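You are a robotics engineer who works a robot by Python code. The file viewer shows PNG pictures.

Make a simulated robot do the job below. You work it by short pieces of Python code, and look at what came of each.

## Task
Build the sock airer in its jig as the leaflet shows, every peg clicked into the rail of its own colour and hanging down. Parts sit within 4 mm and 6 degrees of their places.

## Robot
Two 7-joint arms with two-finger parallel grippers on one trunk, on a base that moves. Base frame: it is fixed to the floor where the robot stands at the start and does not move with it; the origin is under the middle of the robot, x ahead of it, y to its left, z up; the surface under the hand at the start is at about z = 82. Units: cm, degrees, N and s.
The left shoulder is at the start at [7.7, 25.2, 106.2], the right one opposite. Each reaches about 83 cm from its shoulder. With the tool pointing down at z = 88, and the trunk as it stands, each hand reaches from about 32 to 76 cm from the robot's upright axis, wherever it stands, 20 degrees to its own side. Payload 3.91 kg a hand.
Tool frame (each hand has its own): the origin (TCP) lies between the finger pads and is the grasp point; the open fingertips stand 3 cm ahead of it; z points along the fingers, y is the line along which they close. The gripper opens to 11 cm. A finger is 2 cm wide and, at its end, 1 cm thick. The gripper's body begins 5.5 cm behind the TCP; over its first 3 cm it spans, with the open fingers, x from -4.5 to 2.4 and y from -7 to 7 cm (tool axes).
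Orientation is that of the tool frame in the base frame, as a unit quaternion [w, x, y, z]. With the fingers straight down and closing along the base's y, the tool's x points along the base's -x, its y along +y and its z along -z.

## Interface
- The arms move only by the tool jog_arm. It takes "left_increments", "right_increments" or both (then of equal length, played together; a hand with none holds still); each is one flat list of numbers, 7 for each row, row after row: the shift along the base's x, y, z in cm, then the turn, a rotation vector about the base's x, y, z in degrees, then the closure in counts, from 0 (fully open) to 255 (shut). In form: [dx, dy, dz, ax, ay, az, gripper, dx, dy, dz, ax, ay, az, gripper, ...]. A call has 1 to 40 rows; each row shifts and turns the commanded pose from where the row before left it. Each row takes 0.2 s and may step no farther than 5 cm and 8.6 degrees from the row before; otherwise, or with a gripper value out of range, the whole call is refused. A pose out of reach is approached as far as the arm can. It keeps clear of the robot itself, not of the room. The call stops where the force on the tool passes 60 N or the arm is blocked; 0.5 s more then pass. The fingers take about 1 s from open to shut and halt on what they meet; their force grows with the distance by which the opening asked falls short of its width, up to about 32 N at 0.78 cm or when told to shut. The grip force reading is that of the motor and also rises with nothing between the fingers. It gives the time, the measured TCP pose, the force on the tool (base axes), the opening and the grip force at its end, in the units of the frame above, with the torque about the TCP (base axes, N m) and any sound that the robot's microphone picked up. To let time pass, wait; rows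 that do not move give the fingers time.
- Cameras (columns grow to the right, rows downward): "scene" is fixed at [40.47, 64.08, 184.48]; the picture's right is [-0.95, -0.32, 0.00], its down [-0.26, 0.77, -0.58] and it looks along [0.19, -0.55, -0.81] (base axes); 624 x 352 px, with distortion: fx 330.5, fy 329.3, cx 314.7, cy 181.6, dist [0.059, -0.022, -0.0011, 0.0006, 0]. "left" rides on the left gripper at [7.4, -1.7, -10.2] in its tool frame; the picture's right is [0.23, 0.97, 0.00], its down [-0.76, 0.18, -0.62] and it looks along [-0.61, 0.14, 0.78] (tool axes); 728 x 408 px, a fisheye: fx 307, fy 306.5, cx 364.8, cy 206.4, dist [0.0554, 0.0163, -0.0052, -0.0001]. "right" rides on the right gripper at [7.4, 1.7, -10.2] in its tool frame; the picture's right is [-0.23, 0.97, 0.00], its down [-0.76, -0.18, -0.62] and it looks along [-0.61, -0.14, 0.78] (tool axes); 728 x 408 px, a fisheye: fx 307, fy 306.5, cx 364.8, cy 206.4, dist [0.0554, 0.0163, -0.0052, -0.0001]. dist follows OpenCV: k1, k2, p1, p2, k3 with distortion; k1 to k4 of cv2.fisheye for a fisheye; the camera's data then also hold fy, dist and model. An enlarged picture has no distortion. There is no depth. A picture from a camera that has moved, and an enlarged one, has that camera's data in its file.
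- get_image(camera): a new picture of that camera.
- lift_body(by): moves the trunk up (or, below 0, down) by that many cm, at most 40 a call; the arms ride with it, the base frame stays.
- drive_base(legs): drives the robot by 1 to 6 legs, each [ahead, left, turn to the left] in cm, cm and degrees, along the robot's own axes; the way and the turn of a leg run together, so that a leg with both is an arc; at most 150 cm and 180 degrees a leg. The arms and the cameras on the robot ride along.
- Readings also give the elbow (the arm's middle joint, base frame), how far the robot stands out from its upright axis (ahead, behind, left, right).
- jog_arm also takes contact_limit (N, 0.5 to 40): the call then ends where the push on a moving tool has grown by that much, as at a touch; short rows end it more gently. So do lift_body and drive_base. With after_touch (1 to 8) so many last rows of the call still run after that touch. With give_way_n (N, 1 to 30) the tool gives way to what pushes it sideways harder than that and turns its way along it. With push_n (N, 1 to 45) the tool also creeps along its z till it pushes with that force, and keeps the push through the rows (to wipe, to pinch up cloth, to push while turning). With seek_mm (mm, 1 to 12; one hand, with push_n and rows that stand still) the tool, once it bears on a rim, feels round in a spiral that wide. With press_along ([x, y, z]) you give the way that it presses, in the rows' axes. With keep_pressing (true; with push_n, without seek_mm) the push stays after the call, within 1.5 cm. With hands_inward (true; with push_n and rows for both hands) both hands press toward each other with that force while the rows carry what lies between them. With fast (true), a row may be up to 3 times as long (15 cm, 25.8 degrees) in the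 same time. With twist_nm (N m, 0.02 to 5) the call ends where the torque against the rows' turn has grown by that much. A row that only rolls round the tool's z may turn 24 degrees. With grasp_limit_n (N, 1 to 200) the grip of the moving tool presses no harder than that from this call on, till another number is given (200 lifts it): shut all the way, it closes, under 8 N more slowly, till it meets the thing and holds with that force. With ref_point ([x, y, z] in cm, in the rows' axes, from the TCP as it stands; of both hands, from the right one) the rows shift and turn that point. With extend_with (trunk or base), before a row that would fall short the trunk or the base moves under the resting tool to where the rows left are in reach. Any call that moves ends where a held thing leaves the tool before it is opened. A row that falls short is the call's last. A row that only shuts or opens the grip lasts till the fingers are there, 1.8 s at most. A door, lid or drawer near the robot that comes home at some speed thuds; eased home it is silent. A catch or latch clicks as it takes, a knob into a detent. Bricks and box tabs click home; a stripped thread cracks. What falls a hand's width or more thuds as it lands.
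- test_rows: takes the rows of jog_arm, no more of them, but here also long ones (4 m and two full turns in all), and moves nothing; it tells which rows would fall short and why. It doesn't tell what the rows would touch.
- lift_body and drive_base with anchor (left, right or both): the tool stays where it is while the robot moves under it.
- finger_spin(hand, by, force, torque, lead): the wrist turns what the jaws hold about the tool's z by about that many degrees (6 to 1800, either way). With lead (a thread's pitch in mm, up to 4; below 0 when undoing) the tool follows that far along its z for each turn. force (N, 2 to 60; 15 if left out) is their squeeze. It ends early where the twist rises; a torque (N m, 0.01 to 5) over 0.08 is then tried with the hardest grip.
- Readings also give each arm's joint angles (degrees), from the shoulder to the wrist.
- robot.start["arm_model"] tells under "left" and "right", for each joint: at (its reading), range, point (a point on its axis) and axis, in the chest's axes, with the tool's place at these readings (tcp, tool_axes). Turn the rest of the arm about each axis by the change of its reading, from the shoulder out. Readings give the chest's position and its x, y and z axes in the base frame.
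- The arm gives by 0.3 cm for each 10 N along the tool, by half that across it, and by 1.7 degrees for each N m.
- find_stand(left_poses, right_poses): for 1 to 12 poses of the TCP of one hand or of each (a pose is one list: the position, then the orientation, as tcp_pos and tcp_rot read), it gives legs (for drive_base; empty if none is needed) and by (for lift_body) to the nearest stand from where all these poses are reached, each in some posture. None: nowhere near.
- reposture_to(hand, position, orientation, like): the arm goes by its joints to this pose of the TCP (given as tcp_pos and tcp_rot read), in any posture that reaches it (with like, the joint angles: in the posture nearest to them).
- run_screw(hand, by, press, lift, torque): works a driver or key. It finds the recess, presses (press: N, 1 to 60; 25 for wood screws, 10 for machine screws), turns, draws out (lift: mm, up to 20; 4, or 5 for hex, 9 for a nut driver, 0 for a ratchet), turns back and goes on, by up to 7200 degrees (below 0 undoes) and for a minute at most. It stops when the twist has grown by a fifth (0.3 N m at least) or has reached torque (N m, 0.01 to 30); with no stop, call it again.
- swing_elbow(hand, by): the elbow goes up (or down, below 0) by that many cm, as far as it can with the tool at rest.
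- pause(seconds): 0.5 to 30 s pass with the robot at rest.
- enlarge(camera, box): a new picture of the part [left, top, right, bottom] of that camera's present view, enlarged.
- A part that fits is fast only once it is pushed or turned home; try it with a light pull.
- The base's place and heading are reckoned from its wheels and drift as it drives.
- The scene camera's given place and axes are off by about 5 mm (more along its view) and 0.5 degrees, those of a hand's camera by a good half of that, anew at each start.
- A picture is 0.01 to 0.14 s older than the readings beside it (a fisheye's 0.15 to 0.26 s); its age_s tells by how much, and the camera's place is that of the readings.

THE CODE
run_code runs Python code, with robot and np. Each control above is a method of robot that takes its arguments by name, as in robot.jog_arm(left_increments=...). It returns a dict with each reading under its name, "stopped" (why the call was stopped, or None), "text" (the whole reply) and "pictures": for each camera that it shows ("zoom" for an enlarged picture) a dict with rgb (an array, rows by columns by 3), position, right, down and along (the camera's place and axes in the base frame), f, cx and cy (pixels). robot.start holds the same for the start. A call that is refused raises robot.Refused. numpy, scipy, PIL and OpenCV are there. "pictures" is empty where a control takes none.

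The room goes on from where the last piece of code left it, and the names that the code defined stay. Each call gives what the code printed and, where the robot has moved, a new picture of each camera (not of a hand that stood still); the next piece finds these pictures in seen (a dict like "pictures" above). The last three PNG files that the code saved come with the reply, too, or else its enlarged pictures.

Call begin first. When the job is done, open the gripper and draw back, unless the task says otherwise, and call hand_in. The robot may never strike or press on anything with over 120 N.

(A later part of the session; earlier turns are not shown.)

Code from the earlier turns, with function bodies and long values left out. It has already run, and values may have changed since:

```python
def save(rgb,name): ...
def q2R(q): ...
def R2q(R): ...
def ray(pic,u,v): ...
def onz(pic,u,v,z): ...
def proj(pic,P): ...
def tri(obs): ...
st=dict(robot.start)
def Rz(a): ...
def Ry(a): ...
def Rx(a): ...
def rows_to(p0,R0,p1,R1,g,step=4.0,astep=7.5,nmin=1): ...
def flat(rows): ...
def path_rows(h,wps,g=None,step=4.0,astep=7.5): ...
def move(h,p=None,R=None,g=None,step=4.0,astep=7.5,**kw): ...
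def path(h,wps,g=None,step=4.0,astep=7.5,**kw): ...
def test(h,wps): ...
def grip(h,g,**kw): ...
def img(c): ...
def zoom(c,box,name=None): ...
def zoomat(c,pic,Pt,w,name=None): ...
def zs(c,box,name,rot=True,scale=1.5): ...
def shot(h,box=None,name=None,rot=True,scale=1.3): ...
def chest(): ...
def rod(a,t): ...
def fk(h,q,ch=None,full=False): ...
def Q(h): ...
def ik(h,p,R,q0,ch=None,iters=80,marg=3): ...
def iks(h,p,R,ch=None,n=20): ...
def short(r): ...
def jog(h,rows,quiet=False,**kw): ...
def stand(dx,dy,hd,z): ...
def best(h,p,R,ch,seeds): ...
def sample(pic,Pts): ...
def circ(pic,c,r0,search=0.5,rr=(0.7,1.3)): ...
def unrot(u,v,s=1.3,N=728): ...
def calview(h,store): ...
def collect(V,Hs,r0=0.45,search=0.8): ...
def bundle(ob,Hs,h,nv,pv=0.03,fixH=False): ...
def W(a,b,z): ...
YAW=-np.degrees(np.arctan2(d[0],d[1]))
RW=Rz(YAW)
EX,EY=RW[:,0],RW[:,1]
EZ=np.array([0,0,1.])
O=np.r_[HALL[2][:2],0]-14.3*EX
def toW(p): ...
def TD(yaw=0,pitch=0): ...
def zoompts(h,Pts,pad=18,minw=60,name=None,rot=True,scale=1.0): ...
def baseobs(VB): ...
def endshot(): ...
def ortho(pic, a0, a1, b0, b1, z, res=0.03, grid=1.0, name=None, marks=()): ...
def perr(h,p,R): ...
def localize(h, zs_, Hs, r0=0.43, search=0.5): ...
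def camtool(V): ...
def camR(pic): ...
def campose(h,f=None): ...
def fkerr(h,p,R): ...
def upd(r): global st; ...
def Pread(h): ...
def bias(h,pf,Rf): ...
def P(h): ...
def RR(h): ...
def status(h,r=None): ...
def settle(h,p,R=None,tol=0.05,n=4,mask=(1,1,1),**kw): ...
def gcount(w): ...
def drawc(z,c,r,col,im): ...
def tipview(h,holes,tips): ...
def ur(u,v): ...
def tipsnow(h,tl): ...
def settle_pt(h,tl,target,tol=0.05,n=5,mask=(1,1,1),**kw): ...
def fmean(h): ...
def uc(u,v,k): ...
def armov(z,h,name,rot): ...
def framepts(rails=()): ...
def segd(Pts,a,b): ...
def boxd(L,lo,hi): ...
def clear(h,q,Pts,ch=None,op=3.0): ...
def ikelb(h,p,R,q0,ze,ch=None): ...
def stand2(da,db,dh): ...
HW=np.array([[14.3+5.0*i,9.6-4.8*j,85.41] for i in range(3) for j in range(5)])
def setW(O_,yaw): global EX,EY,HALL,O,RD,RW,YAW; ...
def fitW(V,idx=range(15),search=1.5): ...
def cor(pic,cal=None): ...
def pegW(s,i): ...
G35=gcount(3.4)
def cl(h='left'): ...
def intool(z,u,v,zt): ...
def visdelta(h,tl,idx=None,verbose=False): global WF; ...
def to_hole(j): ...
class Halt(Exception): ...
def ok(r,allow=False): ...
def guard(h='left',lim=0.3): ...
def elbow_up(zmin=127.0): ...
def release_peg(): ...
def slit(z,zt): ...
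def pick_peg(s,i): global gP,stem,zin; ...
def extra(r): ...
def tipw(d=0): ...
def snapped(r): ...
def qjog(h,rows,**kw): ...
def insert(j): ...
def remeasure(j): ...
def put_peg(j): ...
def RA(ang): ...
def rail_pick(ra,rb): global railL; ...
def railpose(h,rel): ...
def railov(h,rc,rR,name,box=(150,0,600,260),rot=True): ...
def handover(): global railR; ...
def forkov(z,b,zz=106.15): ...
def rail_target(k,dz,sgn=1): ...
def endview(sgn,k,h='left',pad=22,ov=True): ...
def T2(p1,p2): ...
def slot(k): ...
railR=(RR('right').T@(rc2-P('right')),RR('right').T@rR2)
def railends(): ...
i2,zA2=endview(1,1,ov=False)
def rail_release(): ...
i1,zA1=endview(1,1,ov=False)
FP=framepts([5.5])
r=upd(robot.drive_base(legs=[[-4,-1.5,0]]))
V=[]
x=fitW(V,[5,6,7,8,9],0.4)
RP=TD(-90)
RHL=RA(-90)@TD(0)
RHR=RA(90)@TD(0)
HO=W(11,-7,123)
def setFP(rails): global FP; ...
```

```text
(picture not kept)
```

```python
pick_peg(0,0); put_peg(10); release_peg()
ok(move('left',W(23,10,100),RP,quiet=True)); upd(robot.pause(seconds=0.5))
e2=zoompts('left',np.array([W(a,14.5,85) for a in(18,26)]),pad=20)
save(ortho(e2,17,27,8,17,85.41,0.02),'a.png'); print(HW[10:15])
```

```text
peg 0,0 y op=1.07 F=[ 0.08 -0.25  0.21] fk=[ 0.03 -0.    7.15] slit=-0.09 stem=[-0.04  0.04  7.15]
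  hole 10 moved [-0.03  0.12  0.  ] ref 5
  clear (5.7, 'fore', 5.7)
  hole 10 att 0 n=3 k=4 e=[-0.01 -0.04  0.01] -> tip-hole [-0.04  0.02 -0.17]
   SNAP tip-hole [ 0.09  0.11 -0.76] F [ 0.03 -0.08  1.41]
[[24.28  9.71 85.42]
 [24.27  4.94 85.42]
 [24.27  0.14 85.42]
 [24.26 -4.65 85.42]
 [24.25 -9.44 85.42]]
at 739 s; pictures: scene, left, a.png
```

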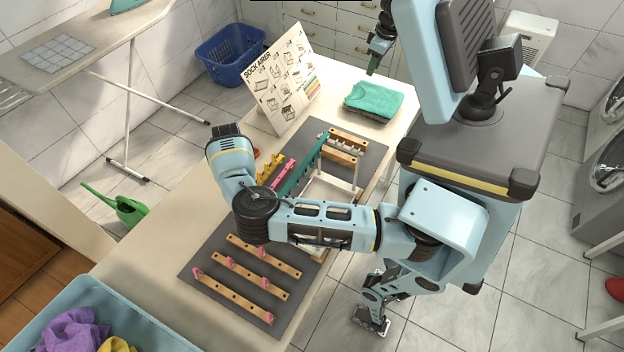

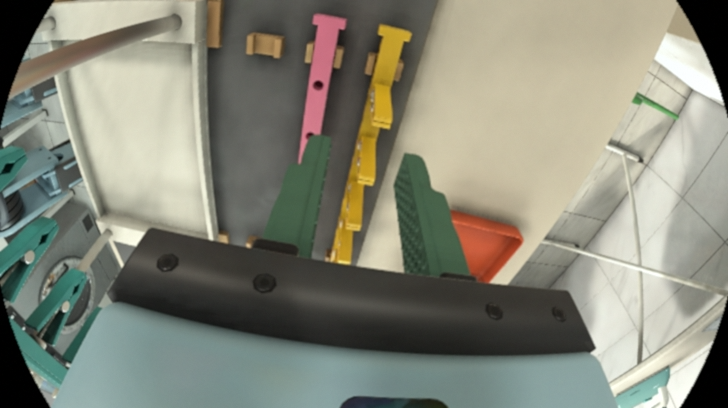

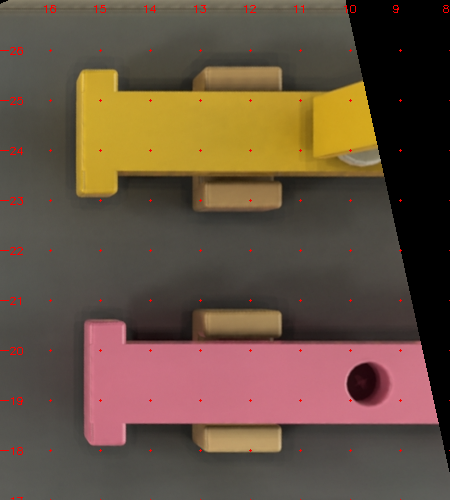

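```python
def rail_flip():
    wl=[(W(20,-3,117),RP),(W(13,-3,123),TD(0)),(HO,RHL)]
    rt=robot.test_rows(left_increments=flat(path_rows('left',wl,step=400,astep=170)))
    if 'every row' not in rt['text']: raise Halt(rt['text'])
    ok(path('left',wl,step=3,astep=6,quiet=True)); settle('left',HO,RHL,tol=0.15); status('left')
    rc,rR=railpose('left',railL)
    ok(path('right',[(rc-14*EY,RHR)],g=gcount(4.5)))
    ok(move('right',rc-8*EY,RHR,quiet=True)); upd(robot.pause(seconds=0.5))
    rc,rR=railpose('left',railL); railov('right',rc,rR,'a.png',(220,0,520,260))
rail_pick(24.33,0.17)
rail_flip()
```

```text
(array([  1.85,  12.66, 122.76]), (5.2, 'fore', 5.2))
(array([  1.32,  11.97, 119.41]), (1.8, 'fore', 1.8))
left t=750 w=[24.35 -3.68 87.37] z=[-0.  0. -1.] y=[ 1.  0. -0.] F=[0.43 1.6  0.2 ] T=[-0.02  0.02  0.01] op=1.52 gf=32.0 q=[94, 1, -124, 42, 113, -63, -50]
[0.47 0.55 0.98]
[ 0.21  0.13 -0.81]
left t=754 w=[ 24.14  -3.89 103.79] z=[-0.  0. -1.] y=[ 1.  0. -0.] F=[-0.02  0.1  -1.4 ] T=[-0.02  0.02  0.  ] op=1.53 gf=31.6 q=[111, 8, -118, 57, 114, -75, -44]
[-0.3   0.05 -1.05] [3.85 0.   2.56]
left t=763 w=[ 10.99  -7.   122.91] z=[ 0. -1. -0.] y=[ 0.  0. -1.] F=[-0.11  0.59 -0.2 ] T=[-0.   -0.05  0.04] op=1.53 gf=31.8 q=[75, 45, -60, 107, 142, -35, 28]
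right t=766 w=[  7.15 -23.71 122.88] z=[-0.  1. -0.] y=[0. 0. 1.] F=[ 0.94 -0.14  1.2 ] T=[ 0.02 -0.03 -0.01] op=4.45 gf=0.0 q=[71, 56, -56, 109, -26, 47, -161]
at 768 s; pictures: scene, right, left, a.png
```

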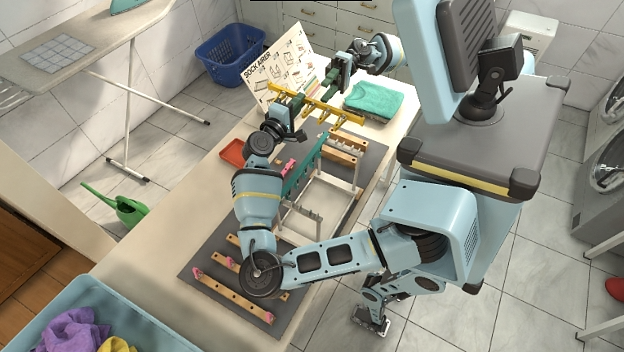

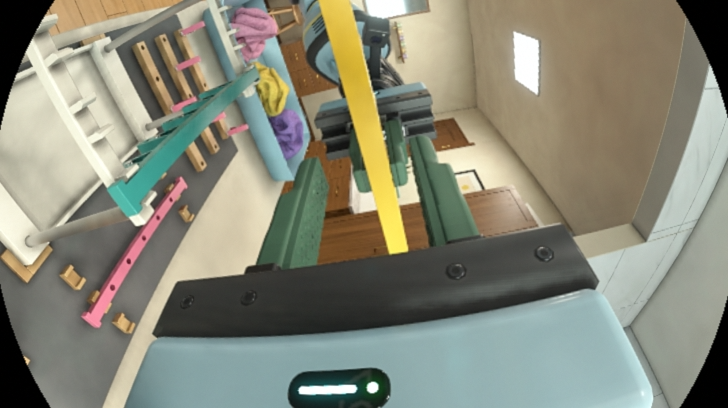

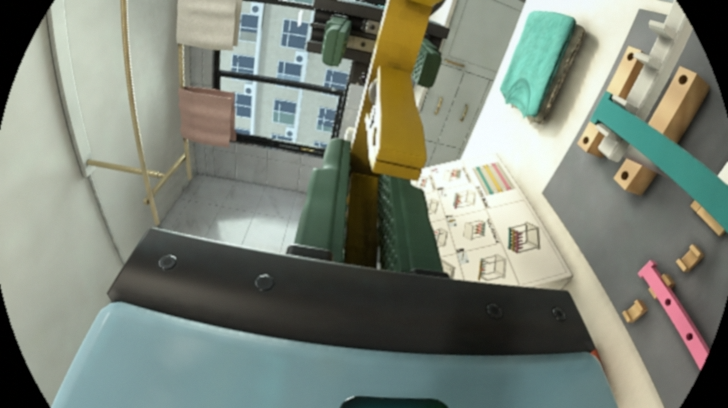

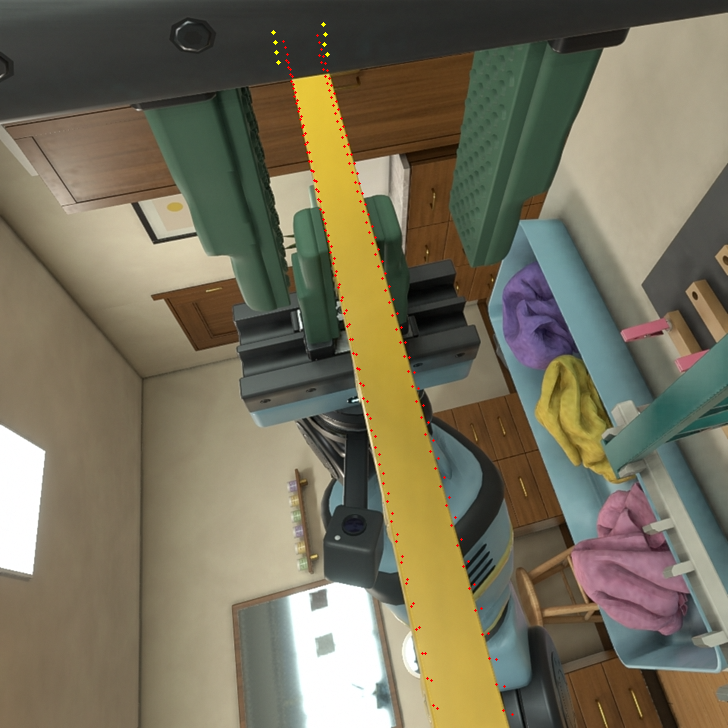

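```python
def rail_hover(k):
    global railR,zA1,zA2
    c=railR[0].copy(); c[2]-=0.25; railR=(c,railR[1])
    ok(path('left',[(W(8,26,121),TD(-60,0))],g=0,quiet=True))
    tp,Rt=rail_target(k,2.2)
    wl=[(W(7,-16,123),TD(0)),(W(4,-8,121),TD(-45)),(tp+[0,0,9],Rt)]
    rt=robot.test_rows(right_increments=flat(path_rows('right',wl+[(tp-[0,0,2.5],Rt)],step=400,astep=170)))
    if 'every row' not in rt['text']: raise Halt(rt['text'])
    ok(path('right',wl,step=3,astep=6,quiet=True)); settle('right',tp+[0,0,9],Rt,tol=0.2,n=2)
    ok(move('right',tp+[0,0,0.5],Rt,step=1.5,contact_limit=4,quiet=True)); settle('right',tp,Rt,tol=0.06); status('right'); print(railends())
    a=5.5*k
    ok(move('left',W(a+1.5,20.5,115.5),TD(-90),quiet=True)); i1,zA1=endview(1,k)
    return i1
handover()
i1=rail_hover(0)
ok(path('left',[(W(0,24,117),TD(-40,0)),(W(-2,18,116),TD(0,-5))],quiet=True)); i2,zA2=endview(1,0); i3,zB1=endview(-1,0,pad=12)
save(np.hstack([i1,i2]),'a.png'); save(i3,'b.png')
```

```text
right t=772 w=[  7.2  -10.77 122.96] z=[-0.01  1.    0.  ] y=[-0. -0.  1.] F=[0.65 0.32 0.3 ] T=[ 0.02  0.03 -0.02] op=4.45 gf=0.0 q=[76, 38, -63, 110, -43, 32, -148]
right t=773 w=[  7.2  -10.76 122.96] z=[-0.01  1.    0.  ] y=[-0. -0.  1.] F=[ 0.07 -1.51  0.8 ] T=[ 0.01 -0.02 -0.01] op=1.57 gf=31.5 q=[76, 38, -63, 110, -43, 32, -148]
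[-0.22  0.22  0.2 ] [-0.03 -0.24 -1.69] 1.57
[-0.08 -0.1   1.13]
left t=774 w=[ 11.09  -7.03 122.96] z=[ 0. -1. -0.] y=[ 0.  0. -1.] F=[-0.24 -0.35  0.2 ] T=[ 0.   -0.02  0.03] op=4.04 gf=0.0 q=[75, 45, -60, 107, 142, -35, 28]
[0.04 0.33 0.22]
left t=777 w=[ 11.34   4.91 122.94] z=[ 0. -1. -0.] y=[ 0.  0. -1.] F=[-0.22 -1.05  0.2 ] T=[-0.01  0.02  0.01] op=4.04 gf=0.0 q=[60, 54, -39, 105, 145, -53, 26]
right t=794 w=[ -0.32   0.13 110.38] z=[ 0.  0. -1.] y=[1. 0. 0.] F=[ 0.12 -0.08 -0.1 ] T=[-0.02  0.04  0.  ] op=1.57 gf=32.5 q=[136, -11, -116, 92, -52, 61, -8]
(array([ -0.35,  13.57, 109.51]), array([ -0.28, -13.47, 109.49]))
at 800 s; pictures: scene, right, left, a.png, b.png
```

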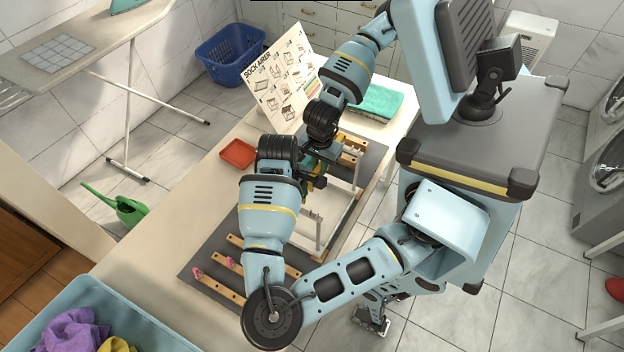

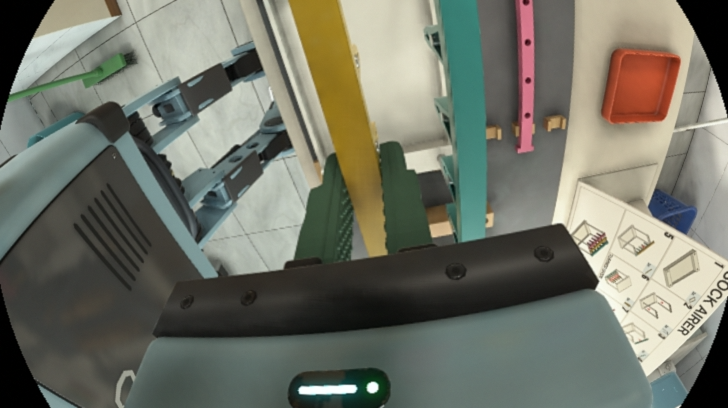

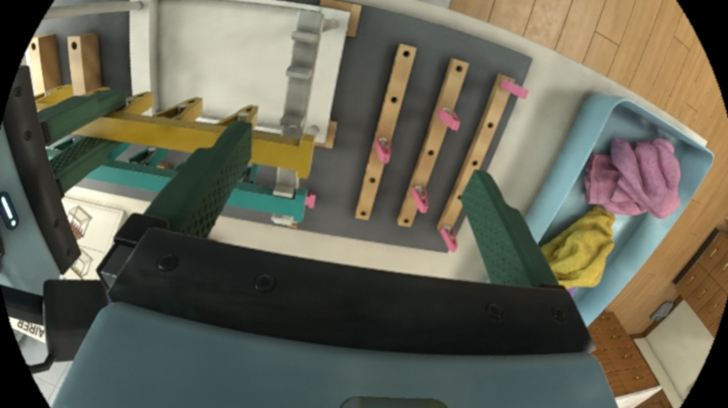

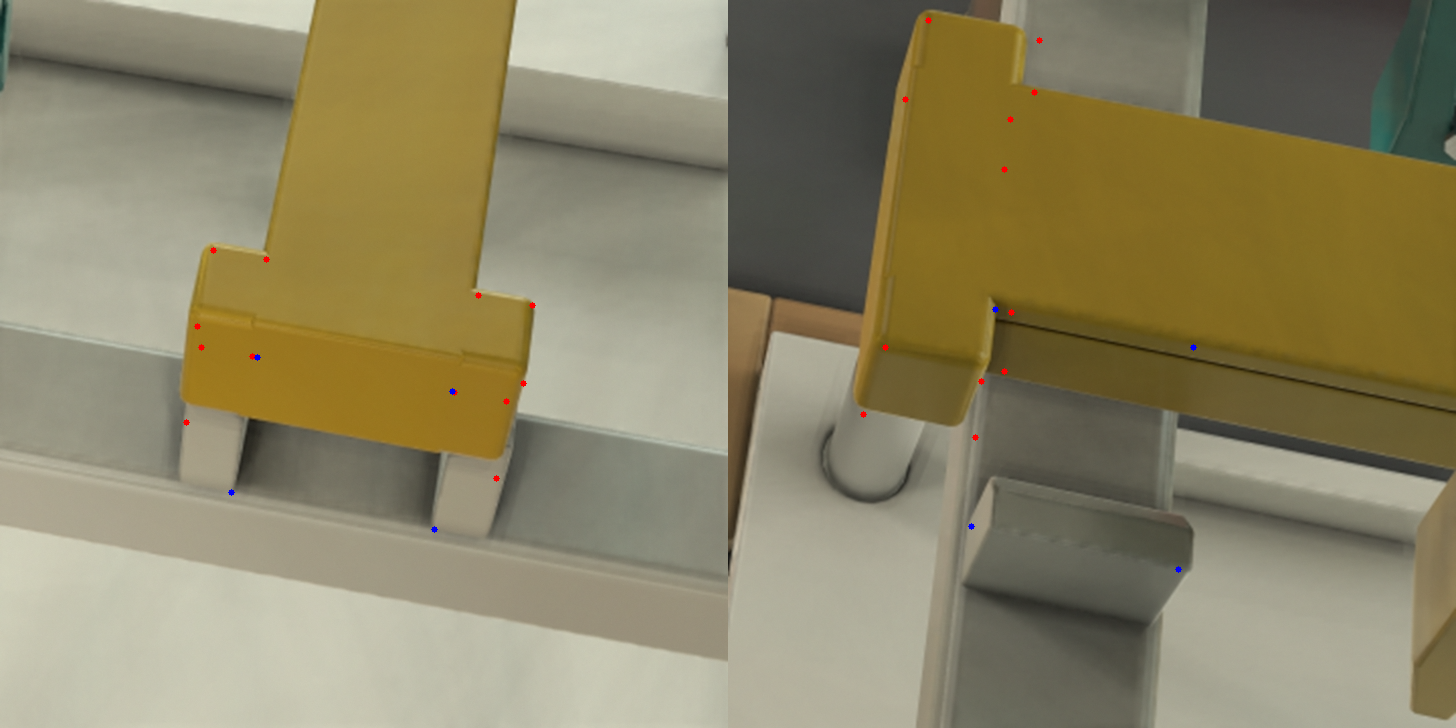

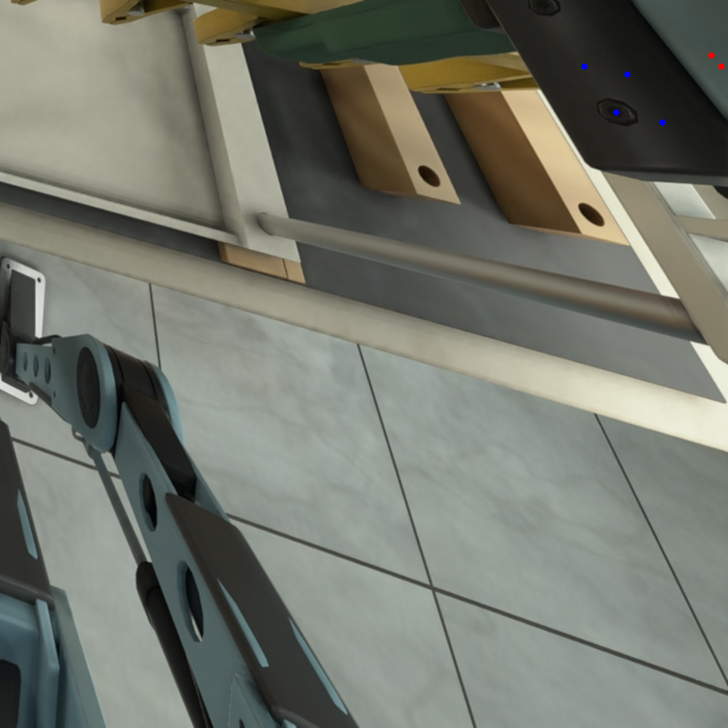

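```python
def rail_lower(k):
    tp,Rt=rail_target(k,1.65); settle('right',tp,Rt,tol=0.06); print(railends())
    r=jog('right',[[0,0,-0.15,0,0,0,255]]*18,contact_limit=6,quiet=True); F=fmean('right'); print(railends(),F,np.array(st['right_torque']))
    A,B=railends()
    if max(A[2],B[2])>107.75: raise Halt('rail high')
    c,y=slot(k); e=toW(c)[1]-(A[1]+B[1])/2
    if abs(e)>0.1: jog('right',[list(e*0.9*EY)+[0,0,0,255]],quiet=True)
    r=jog('right',[[0,0,-0.1,0,0,0,255]]*12,contact_limit=12,quiet=True); print(railends(),fmean('right'))
rail_lower(0)
i2,zA2=endview(1,0,ov=False); save(i2,'a.png')
```

```text
(array([ -0.42,  13.56, 108.99]), array([ -0.33, -13.48, 108.96]))
   STOP: stopped in row 17 (right hand): the force on the tool changed by as much as
(array([ -0.37,  13.61, 107.02]), array([ -0.21, -13.43, 106.98])) [-0.29 -0.2   0.61] [-0.01  0.04  0.02]
   STOP: stopped in row 6 (right hand): the force on the tool changed by as much as 
(array([ -0.39,  13.66, 107.05]), array([ -0.23, -13.38, 106.99])) [1.3  0.55 0.01]
at 807 s; pictures: scene, right, a.png
```

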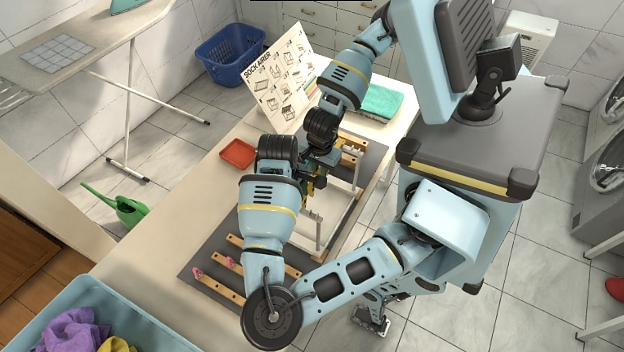

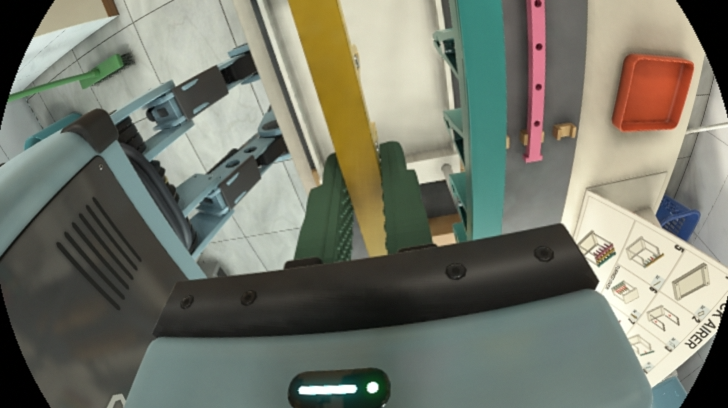

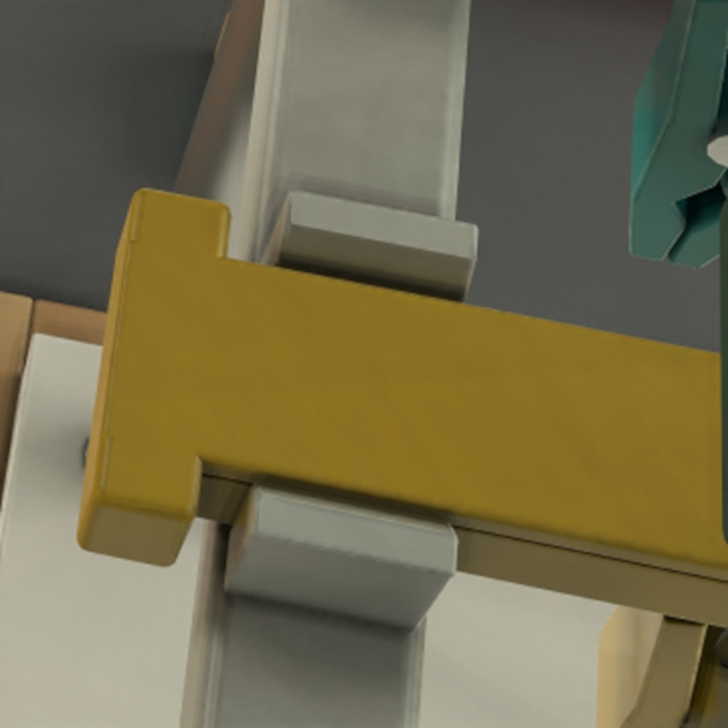

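```python
jog('right',[[0,0,0.15,0,0,0,255],list(-0.17*EY)+[0,0,0,255]],quiet=True)
r=jog('right',[[0,0,-0.1,0,0,0,255]]*10,contact_limit=6,quiet=True); print(railends(),fmean('right'))
rail_release()
i2,zA2=endview(1,0,ov=False); i3,zB1=endview(-1,0,pad=12,ov=False); save(np.hstack([i2,i3]),'a.png')
setFP([5.5,0])
ok(path('left',[(W(8,28,114),TD(-60,0)),(W(18,26,101),RP)],g=G35,quiet=True)); elbow_up(128); print(cl())
pick_peg(2,4); put_peg(9); release_peg()
save(np.hstack([i2,i3]),'a.png')
```

```text
STOP: stopped in row 6 (right hand): the force on the tool changed by as much as 
(array([ -0.41,  13.43, 107.04]), array([ -0.22, -13.6 , 107.  ])) [0.38 0.26 0.15]
right t=811 w=[ -0.31  -0.03 107.89] z=[ 0.  0. -1.] y=[ 1.   -0.01  0.  ] F=[ 0.05 -0.3   0.  ] T=[0.02 0.02 0.01] op=3.35 gf=0.1 q=[134, -12, -118, 93, -54, 58, -6]
(array([ -8.41,  39.25, 128.76]), (8.3, 'body', 14.2))
peg 2,4 p op=1.08 F=[-0.22  0.03  0.13] fk=[0.   0.02 7.18] slit=0.03 stem=[-0.    0.04  7.18]
  hole 9 moved [ 0.07 -0.02  0.  ] ref 0
  clear (5.0, 'fore', 5.0)
  hole 9 att 0 n=1 k=4 e=[0.   0.09 0.09] -> tip-hole [-0.03 -0.07 -0.25]
   SNAP tip-hole [ 0.08 -0.04 -0.78] F [-0.24 -0.11 -0.11]
at 849 s; pictures: scene, right, left, a.png
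```

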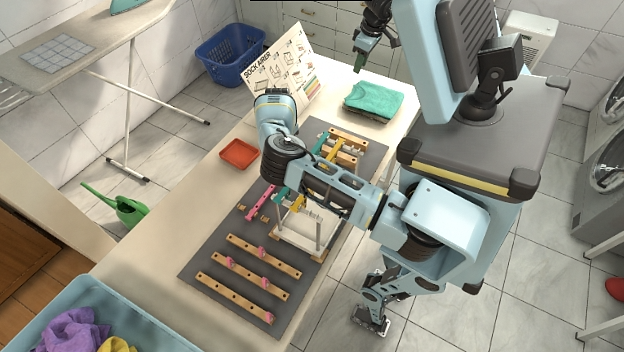

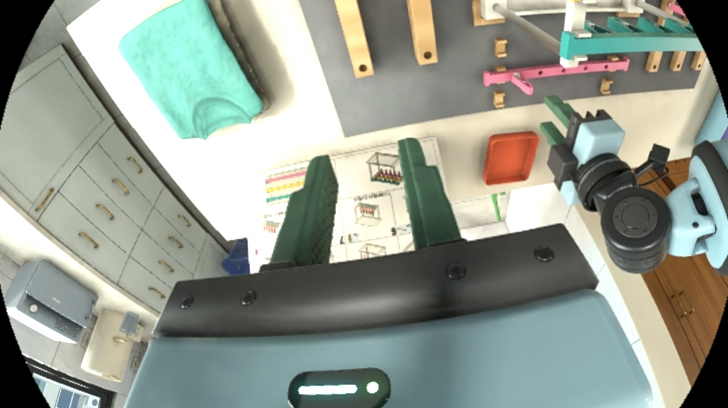

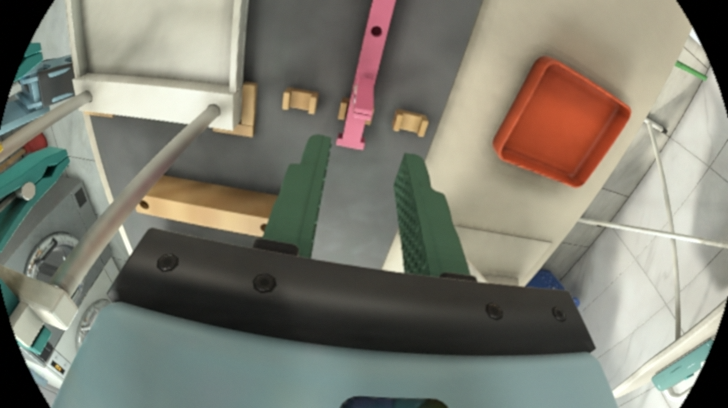

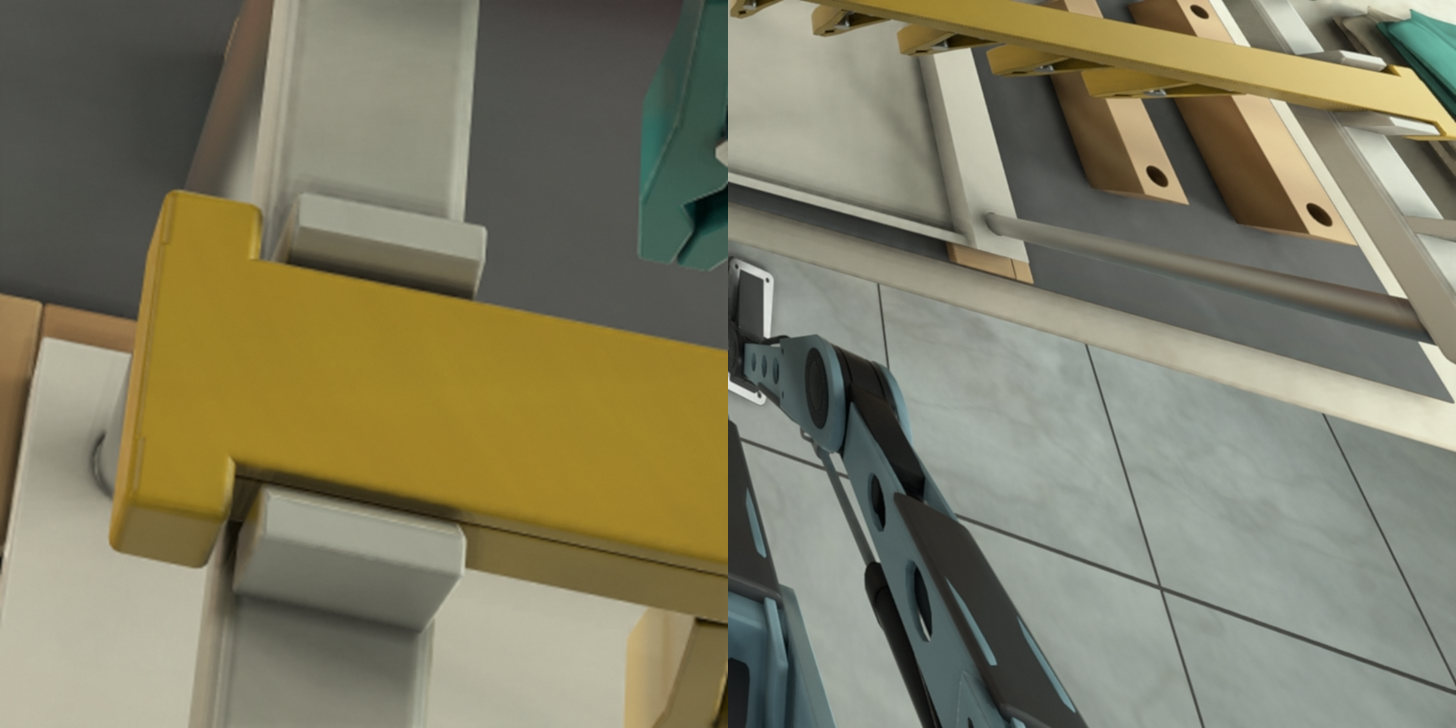

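```python
for (s,i),j in [((1,3),8),((0,2),7),((1,1),6),((2,0),5)]:
    pick_peg(s,i); put_peg(j); release_peg()
ok(move('left',W(21,10,100),RP,quiet=True)); upd(robot.pause(seconds=0.5))
e2=zoompts('left',np.array([W(a,14.5,85) for a in(16,23)]),pad=20)
save(ortho(e2,15,24,8,17,85.41,0.02),'a.png'); print(HW[5:10])
```

```text
peg 1,3 p op=1.1 F=[-0.16  0.18 -0.07] fk=[ 0.01 -0.01  7.18] slit=-0.01 stem=[-0.01  0.04  7.18]
  hole 8 moved [0.02 0.21 0.  ] ref 0
  clear (5.2, 'fore', 5.2)
  hole 8 att 0 n=1 k=2 e=[-0.02 -0.03  0.  ] -> tip-hole [-0.09 -0.04  0.01]
   SNAP tip-hole [-0.12 -0.15 -0.85] F [-0.86  1.13 12.99]
peg 0,2 p op=1.09 F=[ 0.05 -0.22  0.11] fk=[-0.04  0.08  7.16] slit=-0.08 stem=[-0.09  0.04  7.16]
  hole 7 moved [ 0.03 -0.09  0.  ] ref 0
  clear (5.3, 'fore', 5.3)
  hole 7 att 0 n=2 k=3 e=[-0.02  0.02 -0.04] -> tip-hole [ 0.04 -0.12 -0.03]
  hole 7 att 1 n=1 k=4 e=[ 0.11 -0.09 -0.04] -> tip-hole [0.02 0.03 0.1 ]
   SNAP tip-hole [-0.04 -0.1  -0.4 ] F [-0.22  0.76  0.85]
peg 1,1 p op=1.07 F=[0.5  0.06 0.19] fk=[0.03 0.02 7.19] slit=-0.07 stem=[-0.04  0.04  7.19]
  hole 6 moved [ 0.55 -0.59  0.  ] ref 0
  clear (4.9, 'fore', 4.9)
  hole 6 att 0 n=1 k=2 e=[-0.02 -0.05 -0.13] -> tip-hole [0.03 0.03 0.06]
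   SNAP tip-hole [ 0.09 -0.12 -0.35] F [-0.34  0.64  0.25]
peg 2,0 p op=1.08 F=[-0.12 -0.2   0.15] fk=[ 0.06 -0.04  7.3 ] slit=-0.07 stem=[-0.01  0.04  7.3 ]
  hole 5 moved [-0.1  -0.35  0.  ] ref 0
  clear (5.6, 'fore', 5.6)
  hole 5 att 0 n=0 k=4 e=[-0.1   0.04 -0.28] -> tip-hole [ 0.35 -0.05  0.65]
  hole 5 att 1 n=0 k=4 e=[-0.02 -0.08  0.05] -> tip-hole [ 0.07  0.14 -0.09]
   SNAP tip-hole [ 0.07  0.14 -0.09] F [ 0.33 -0.34 -0.47]
[[ 20.03   8.81  85.42]
 [ 19.86   3.93  85.42]
 [ 19.85  -0.85  85.42]
 [ 19.86  -5.64  85.42]
 [ 19.86 -10.44  85.42]]
at 972 s; pictures: scene, left, a.png
```

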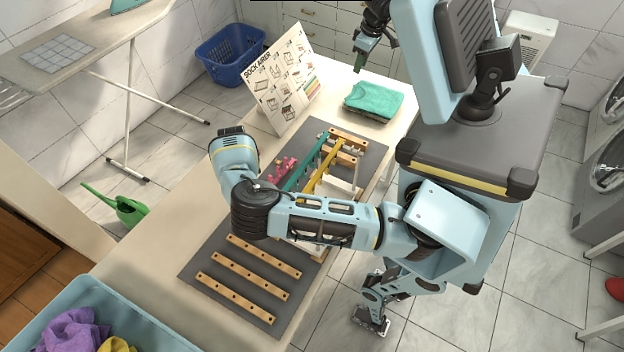

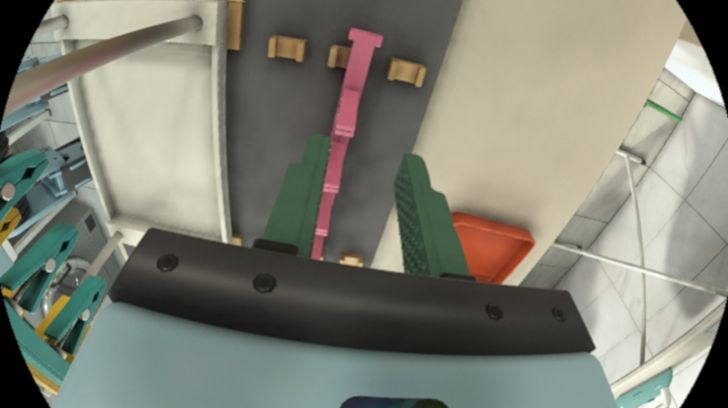

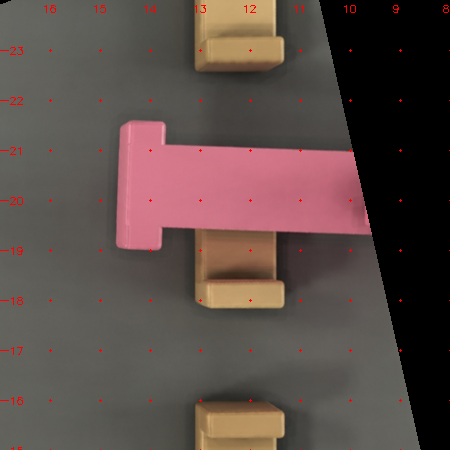

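```python
K=[]
allp=np.array([W(19.6,b,z) for b in(-16,15) for z in(84,92)])
k0=zoompts('left',np.array([W(20,b,z) for b in(7,15) for z in(85,92)]),pad=20)
ok(path('left',[(W(24,6,103),RP),(W(27,4,102),TD(-150))],g=0,quiet=True)); upd(robot.pause(seconds=0.5)); print(cl())
k1=zoompts('left',allp,pad=10); k1b=zoompts('left',np.array([W(20,b,z) for b in(7,15) for z in(85,92)]),pad=15)
ok(move('left',W(22,-7,101),RP,quiet=True)); upd(robot.pause(seconds=0.5)); print(cl())
k2=zoompts('left',np.array([W(19.3,b,z) for b in(-16,-9) for z in(85,92)]),pad=20)
k3=zoompts('right',allp,pad=10)
save(k1['rgb'],'a.png'); save(np.hstack([k1b['rgb'],k2['rgb'][::-1,::-1]]),'b.png'); save(k3['rgb'][::-1,::-1],'c.png')
```

```text
(array([  1.28,  20.58, 126.65]), (11.3, 'fore', 11.3))
(array([  1.85,  15.45, 127.65]), (8.3, 'fing', 10.9))
at 978 s; pictures: scene, left, a.png, b.png, c.png
```

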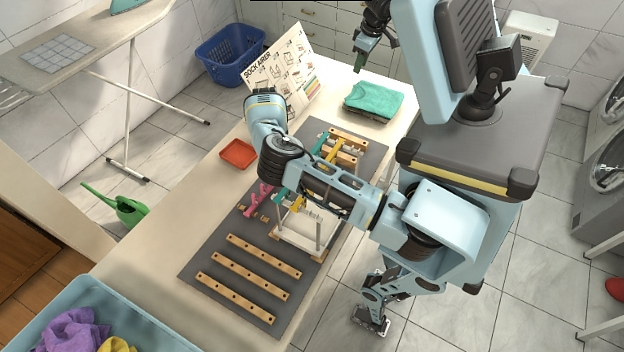

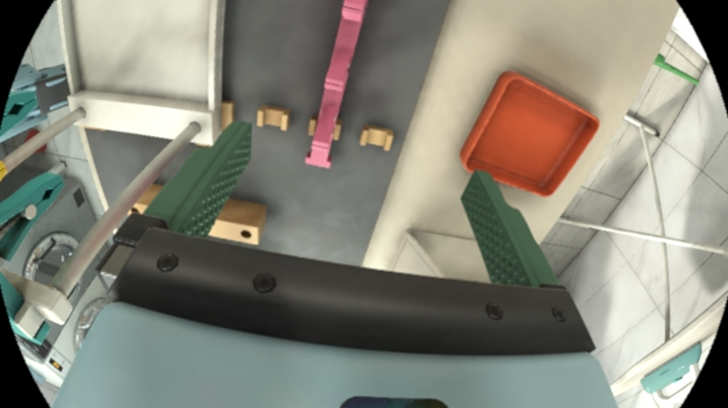

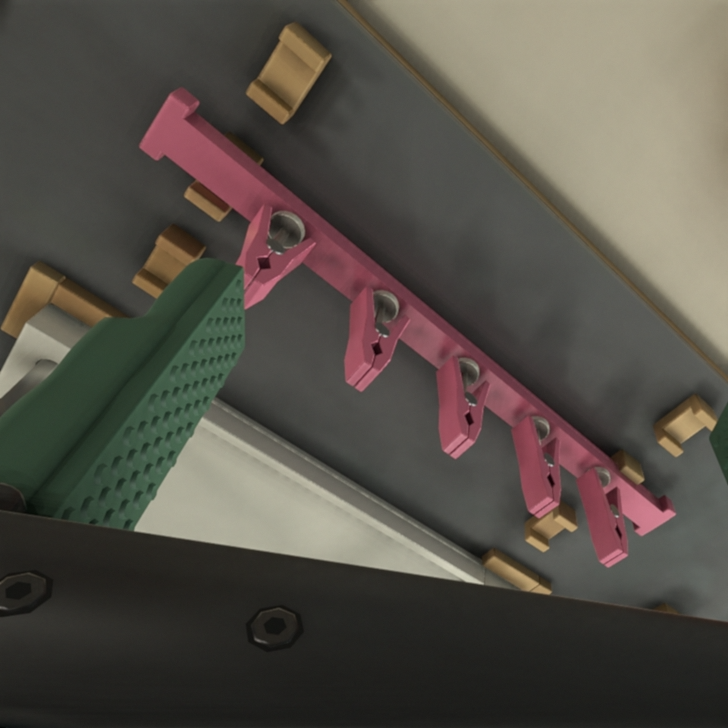

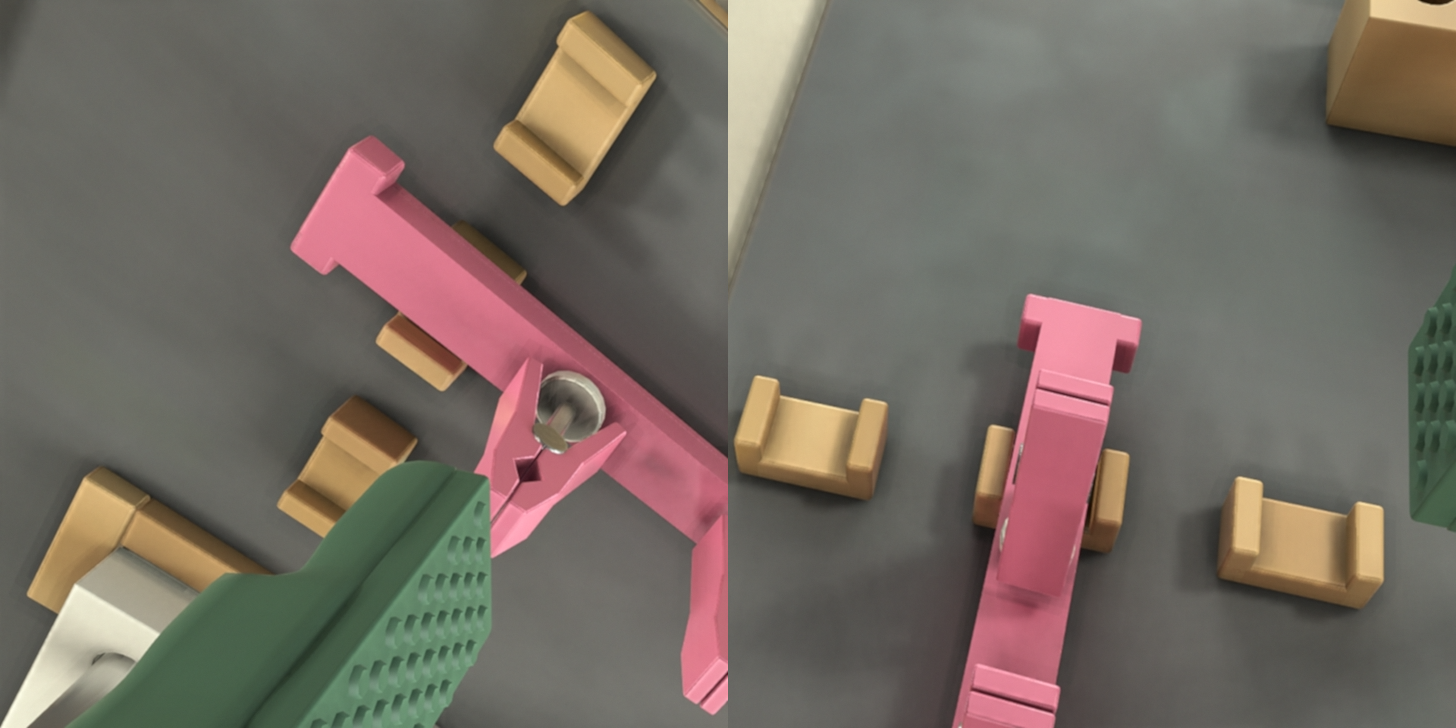

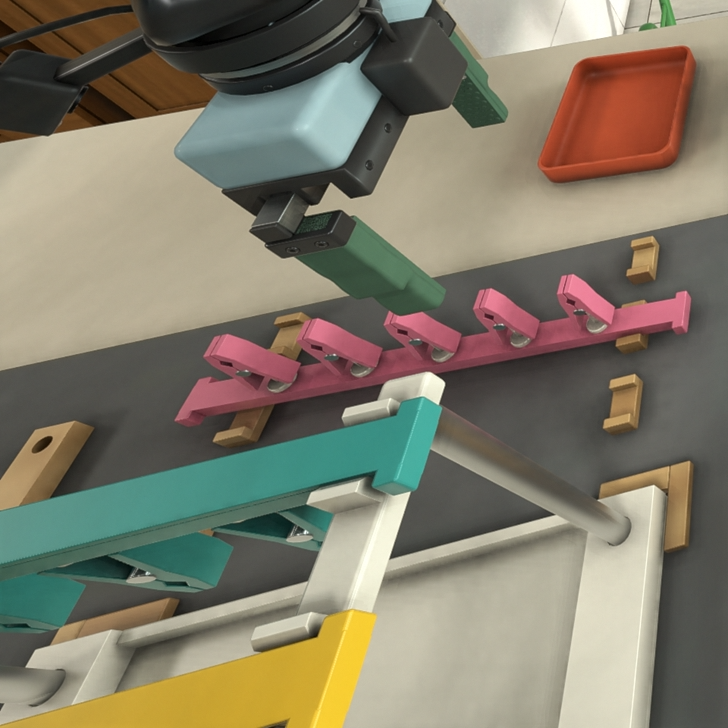

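```python
def o2uv(pic,a,b,z): return proj(cor(pic),W(a,b,z))[0]
Lf,e=tri([(cor(e2),*o2uv(e2,21.57,14.45,85.41)),(cor(k1b),349,152)]); print(toW(Lf),e)
Ln,e=tri([(cor(e2),*o2uv(e2,19.05,14.52,85.41)),(cor(k1b),291,247)]); print(toW(Ln),e)
for uv in((1026-728,295),(1141-728,318)): print(toW(onz(cor(k2),*ur(*uv),85.3)))
Rn,e=tri([(cor(k2),*ur(1141-728,318)),(cor(k1),643,535)]); print(toW(Rn),e)
Rf,e=tri([(cor(k2),*ur(1026-728,295)),(cor(k1),676,513)]); print(toW(Rf),e)
print(np.linalg.norm((Lf+Ln)/2-(Rf+Rn)/2))
```

```text
[21.5  14.52 86.14] [0.01, 0.01]
[19.08 14.61 85.96] [0.04, 0.04]
[ 20.55 -15.65  85.3 ]
[ 18.07 -15.63  85.3 ]
[ 18.07 -15.84  85.04] [0.04, 0.04]
[ 20.55 -15.74  85.18] [0.02, 0.02]
30.387210519631918
at 978 s; pictures: none, as the robot has not moved
```

```python
yv=RW@np.array([0.98,30.35,0.85]); yv/=np.linalg.norm(yv); xv=np.cross(yv,EZ); xv/=np.linalg.norm(xv); Rr=np.stack([xv,yv,np.cross(xv,yv)],1)
rcw=W(19.8,-0.58,85.02); Rg=Rr@RW.T@RP; tp=rcw-3.8*yv+2.5*Rr[:,2]; print(toW(tp))
for ze in (120,123,126):
    q,e=ikelb('left',tp,Rg,Q('left'),ze); print(round(e,1),round(float(fk('left',q,full=True)[2][3][2]),1),int(q[2]),clear('left',q,FP))
ok(move('left',tp+[0,0,10],Rg,g=gcount(4.2),quiet=True)); elbow_up(131.0); print(cl())
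ok(move('left',tp+[0,0,7.5],Rg,quiet=True)); settle('left',tp+[0,0,7.5],Rg,tol=0.15,n=2)
ok(move('left',tp+[0,0,3.5],Rg,step=1.5,contact_limit=4,quiet=True)); print(cl()); guard(lim=3)
ok(move('left',tp,Rg,step=1.2,contact_limit=4,quiet=True)); settle('left',tp,Rg,tol=0.08,n=3); print(cl())
grip('left',255); print(fmean('left'))
if not 1.35<st['left_opening']<1.75: raise Halt('opening')
p,R=P('left'),RR('left'); c=R.T@(rcw-p); c[1]=0; railL=(c,R.T@Rr)
ok(jog('left',[[0,0,0.5,0,0,0,255]]*4,contact_limit=8,quiet=True)); print(fmean('left'))
ok(path('left',[(W(20,-4,95),RP),(W(20,-4,104),RP)],step=2.5)); print(railL)
rail_flip()
```

```text
[19.68 -4.45 87.41]
0.0 120.0 -116 (1.1, 'fore', 1.1)
0.0 123.0 -130 (2.3, 'fore', 2.3)
0.0 125.5 -143 (3.0, 'fore', 3.0)
(array([  1.16,  14.31, 131.7 ]), (6.9, 'body', 9.3))
(array([  1.97,  15.32, 124.66]), (4.3, 'fore', 4.3))
(array([  1.82,  14.84, 121.32]), (1.7, 'fore', 1.7))
left t=988 w=[19.58 -4.5  87.28] z=[-0.    0.03 -1.  ] y=[ 1.   -0.03 -0.  ] F=[0.4  0.58 1.7 ] T=[-0.03 -0.02 -0.02] op=1.54 gf=31.9 q=[97, 6, -124, 61, 104, -60, -36]
[-0.1   0.1   0.26]
[-0.37  0.07 -0.97]
left t=992 w=[ 19.93  -3.85 103.83] z=[-0.  0. -1.] y=[ 1.   -0.01 -0.  ] F=[ 0.98  0.78 -1.9 ] T=[-0.01  0.03 -0.01] op=1.54 gf=32.0 q=[114, 14, -116, 73, 110, -72, -34]
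(array([3.89, 0.  , 2.36]), array([[-0.01,  1.  , -0.  ],
       [ 1.  ,  0.01, -0.  ],
       [-0.  , -0.  , -1.  ]]))
left t=1000 w=[ 11.1   -7.02 123.05] z=[ 0. -1. -0.] y=[-0.  0. -1.] F=[-0.12  0.08 -0.9 ] T=[ 0.05 -0.03  0.  ] op=1.54 gf=32.2 q=[77, 46, -63, 108, 144, -34, 27]
right t=1004 w=[  7.29 -23.26 122.92] z=[-0.  1.  0.] y=[-0. -0.  1.] F=[0.06 0.82 0.2 ] T=[-0.02 -0.01  0.03] op=4.46 gf=0.1 q=[83, 58, -71, 110, -14, 43, -171]
at 1005 s; pictures: scene, right, left, a.png
```

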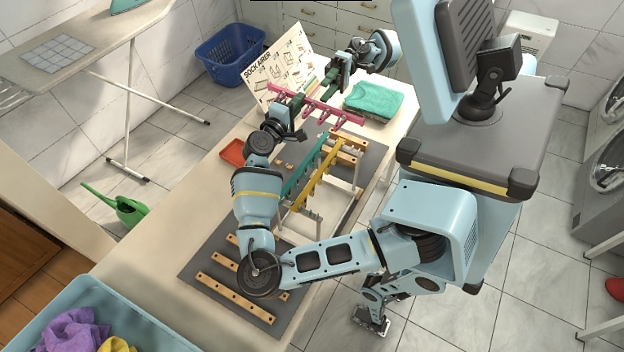

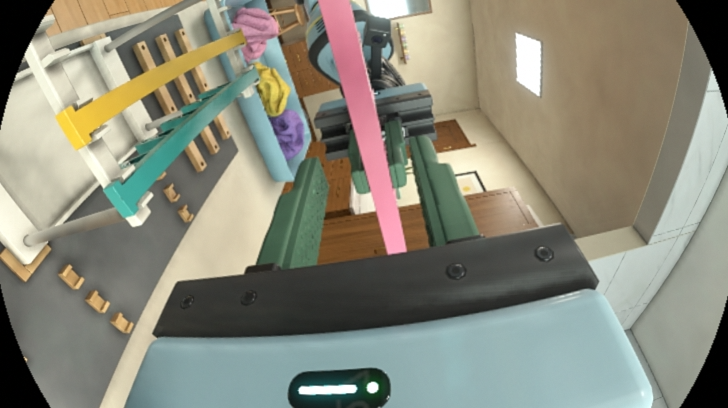

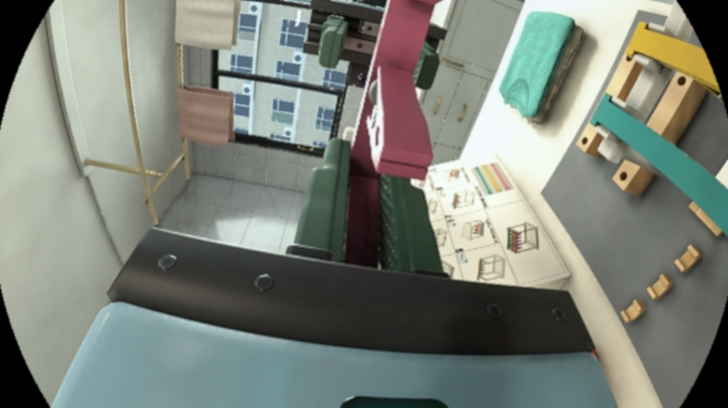

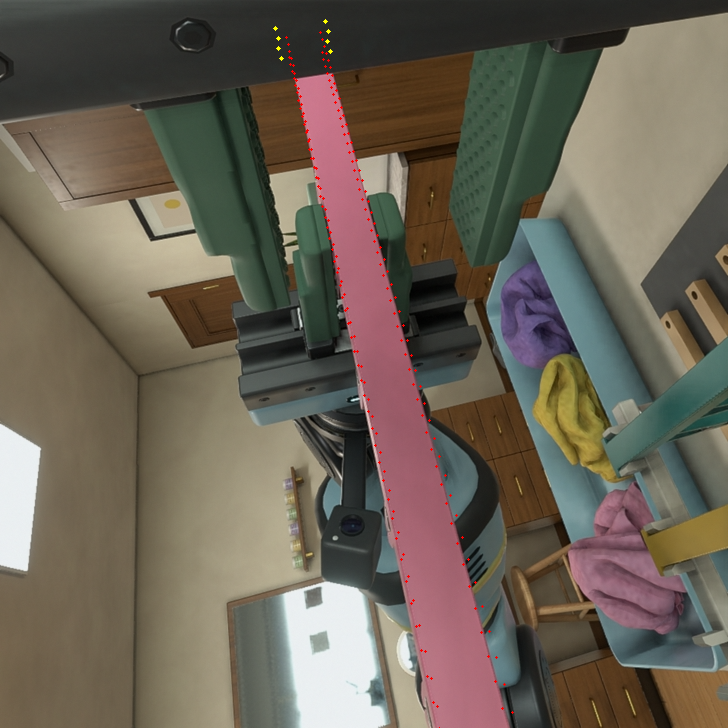

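```python
handover()
i1=rail_hover(-1)
save(i1,'a.png')
test('left',[(W(-3,25,117),TD(-40,0)),(W(-4,19,116),TD(0,-12))])
```

```text
right t=1010 w=[  7.4  -10.6  122.94] z=[-0.    1.    0.01] y=[-0.01 -0.01  1.  ] F=[-0.36 -0.27 -0.7 ] T=[0.01 0.   0.  ] op=4.46 gf=0.2 q=[80, 40, -68, 110, -36, 29, -153]
right t=1010 w=[  7.39 -10.64 123.04] z=[-0.    1.    0.01] y=[ 0.   -0.01  1.  ] F=[ 0.23 -0.16 -0.7 ] T=[ 0.05 -0.02  0.01] op=1.58 gf=32.0 q=[80, 40, -68, 110, -36, 29, -153]
[0.08 0.   0.45] [-0.55  0.06 -1.76] 1.58
[ 0.05 -0.02  1.19]
left t=1012 w=[ 11.16  -7.05 123.04] z=[ 0. -1. -0.] y=[-0.  0. -1.] F=[-0.16  0.89  0.2 ] T=[ 0.04  0.01 -0.04] op=4.03 gf=0.0 q=[77, 46, -63, 108, 144, -34, 27]
[-0.03  0.02  0.06]
left t=1014 w=[ 11.1    5.04 122.96] z=[ 0.   -1.   -0.01] y=[-0.    0.01 -1.  ] F=[-1.2  -0.11 -0.2 ] T=[ 0.   -0.02  0.01] op=4.03 gf=0.1 q=[60, 55, -39, 106, 145, -53, 26]
right t=1032 w=[ -5.88   0.04 110.38] z=[-0.  0. -1.] y=[ 1. -0. -0.] F=[ 0.12 -0.69  0.  ] T=[-0.   -0.03 -0.02] op=1.57 gf=31.5 q=[124, -7, -101, 102, -68, 73, 10]
(array([ -5.91,  13.61, 109.45]), array([ -5.85, -13.43, 109.43]))
every row is in reach
at 1034 s; pictures: scene, right, left, a.png
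```

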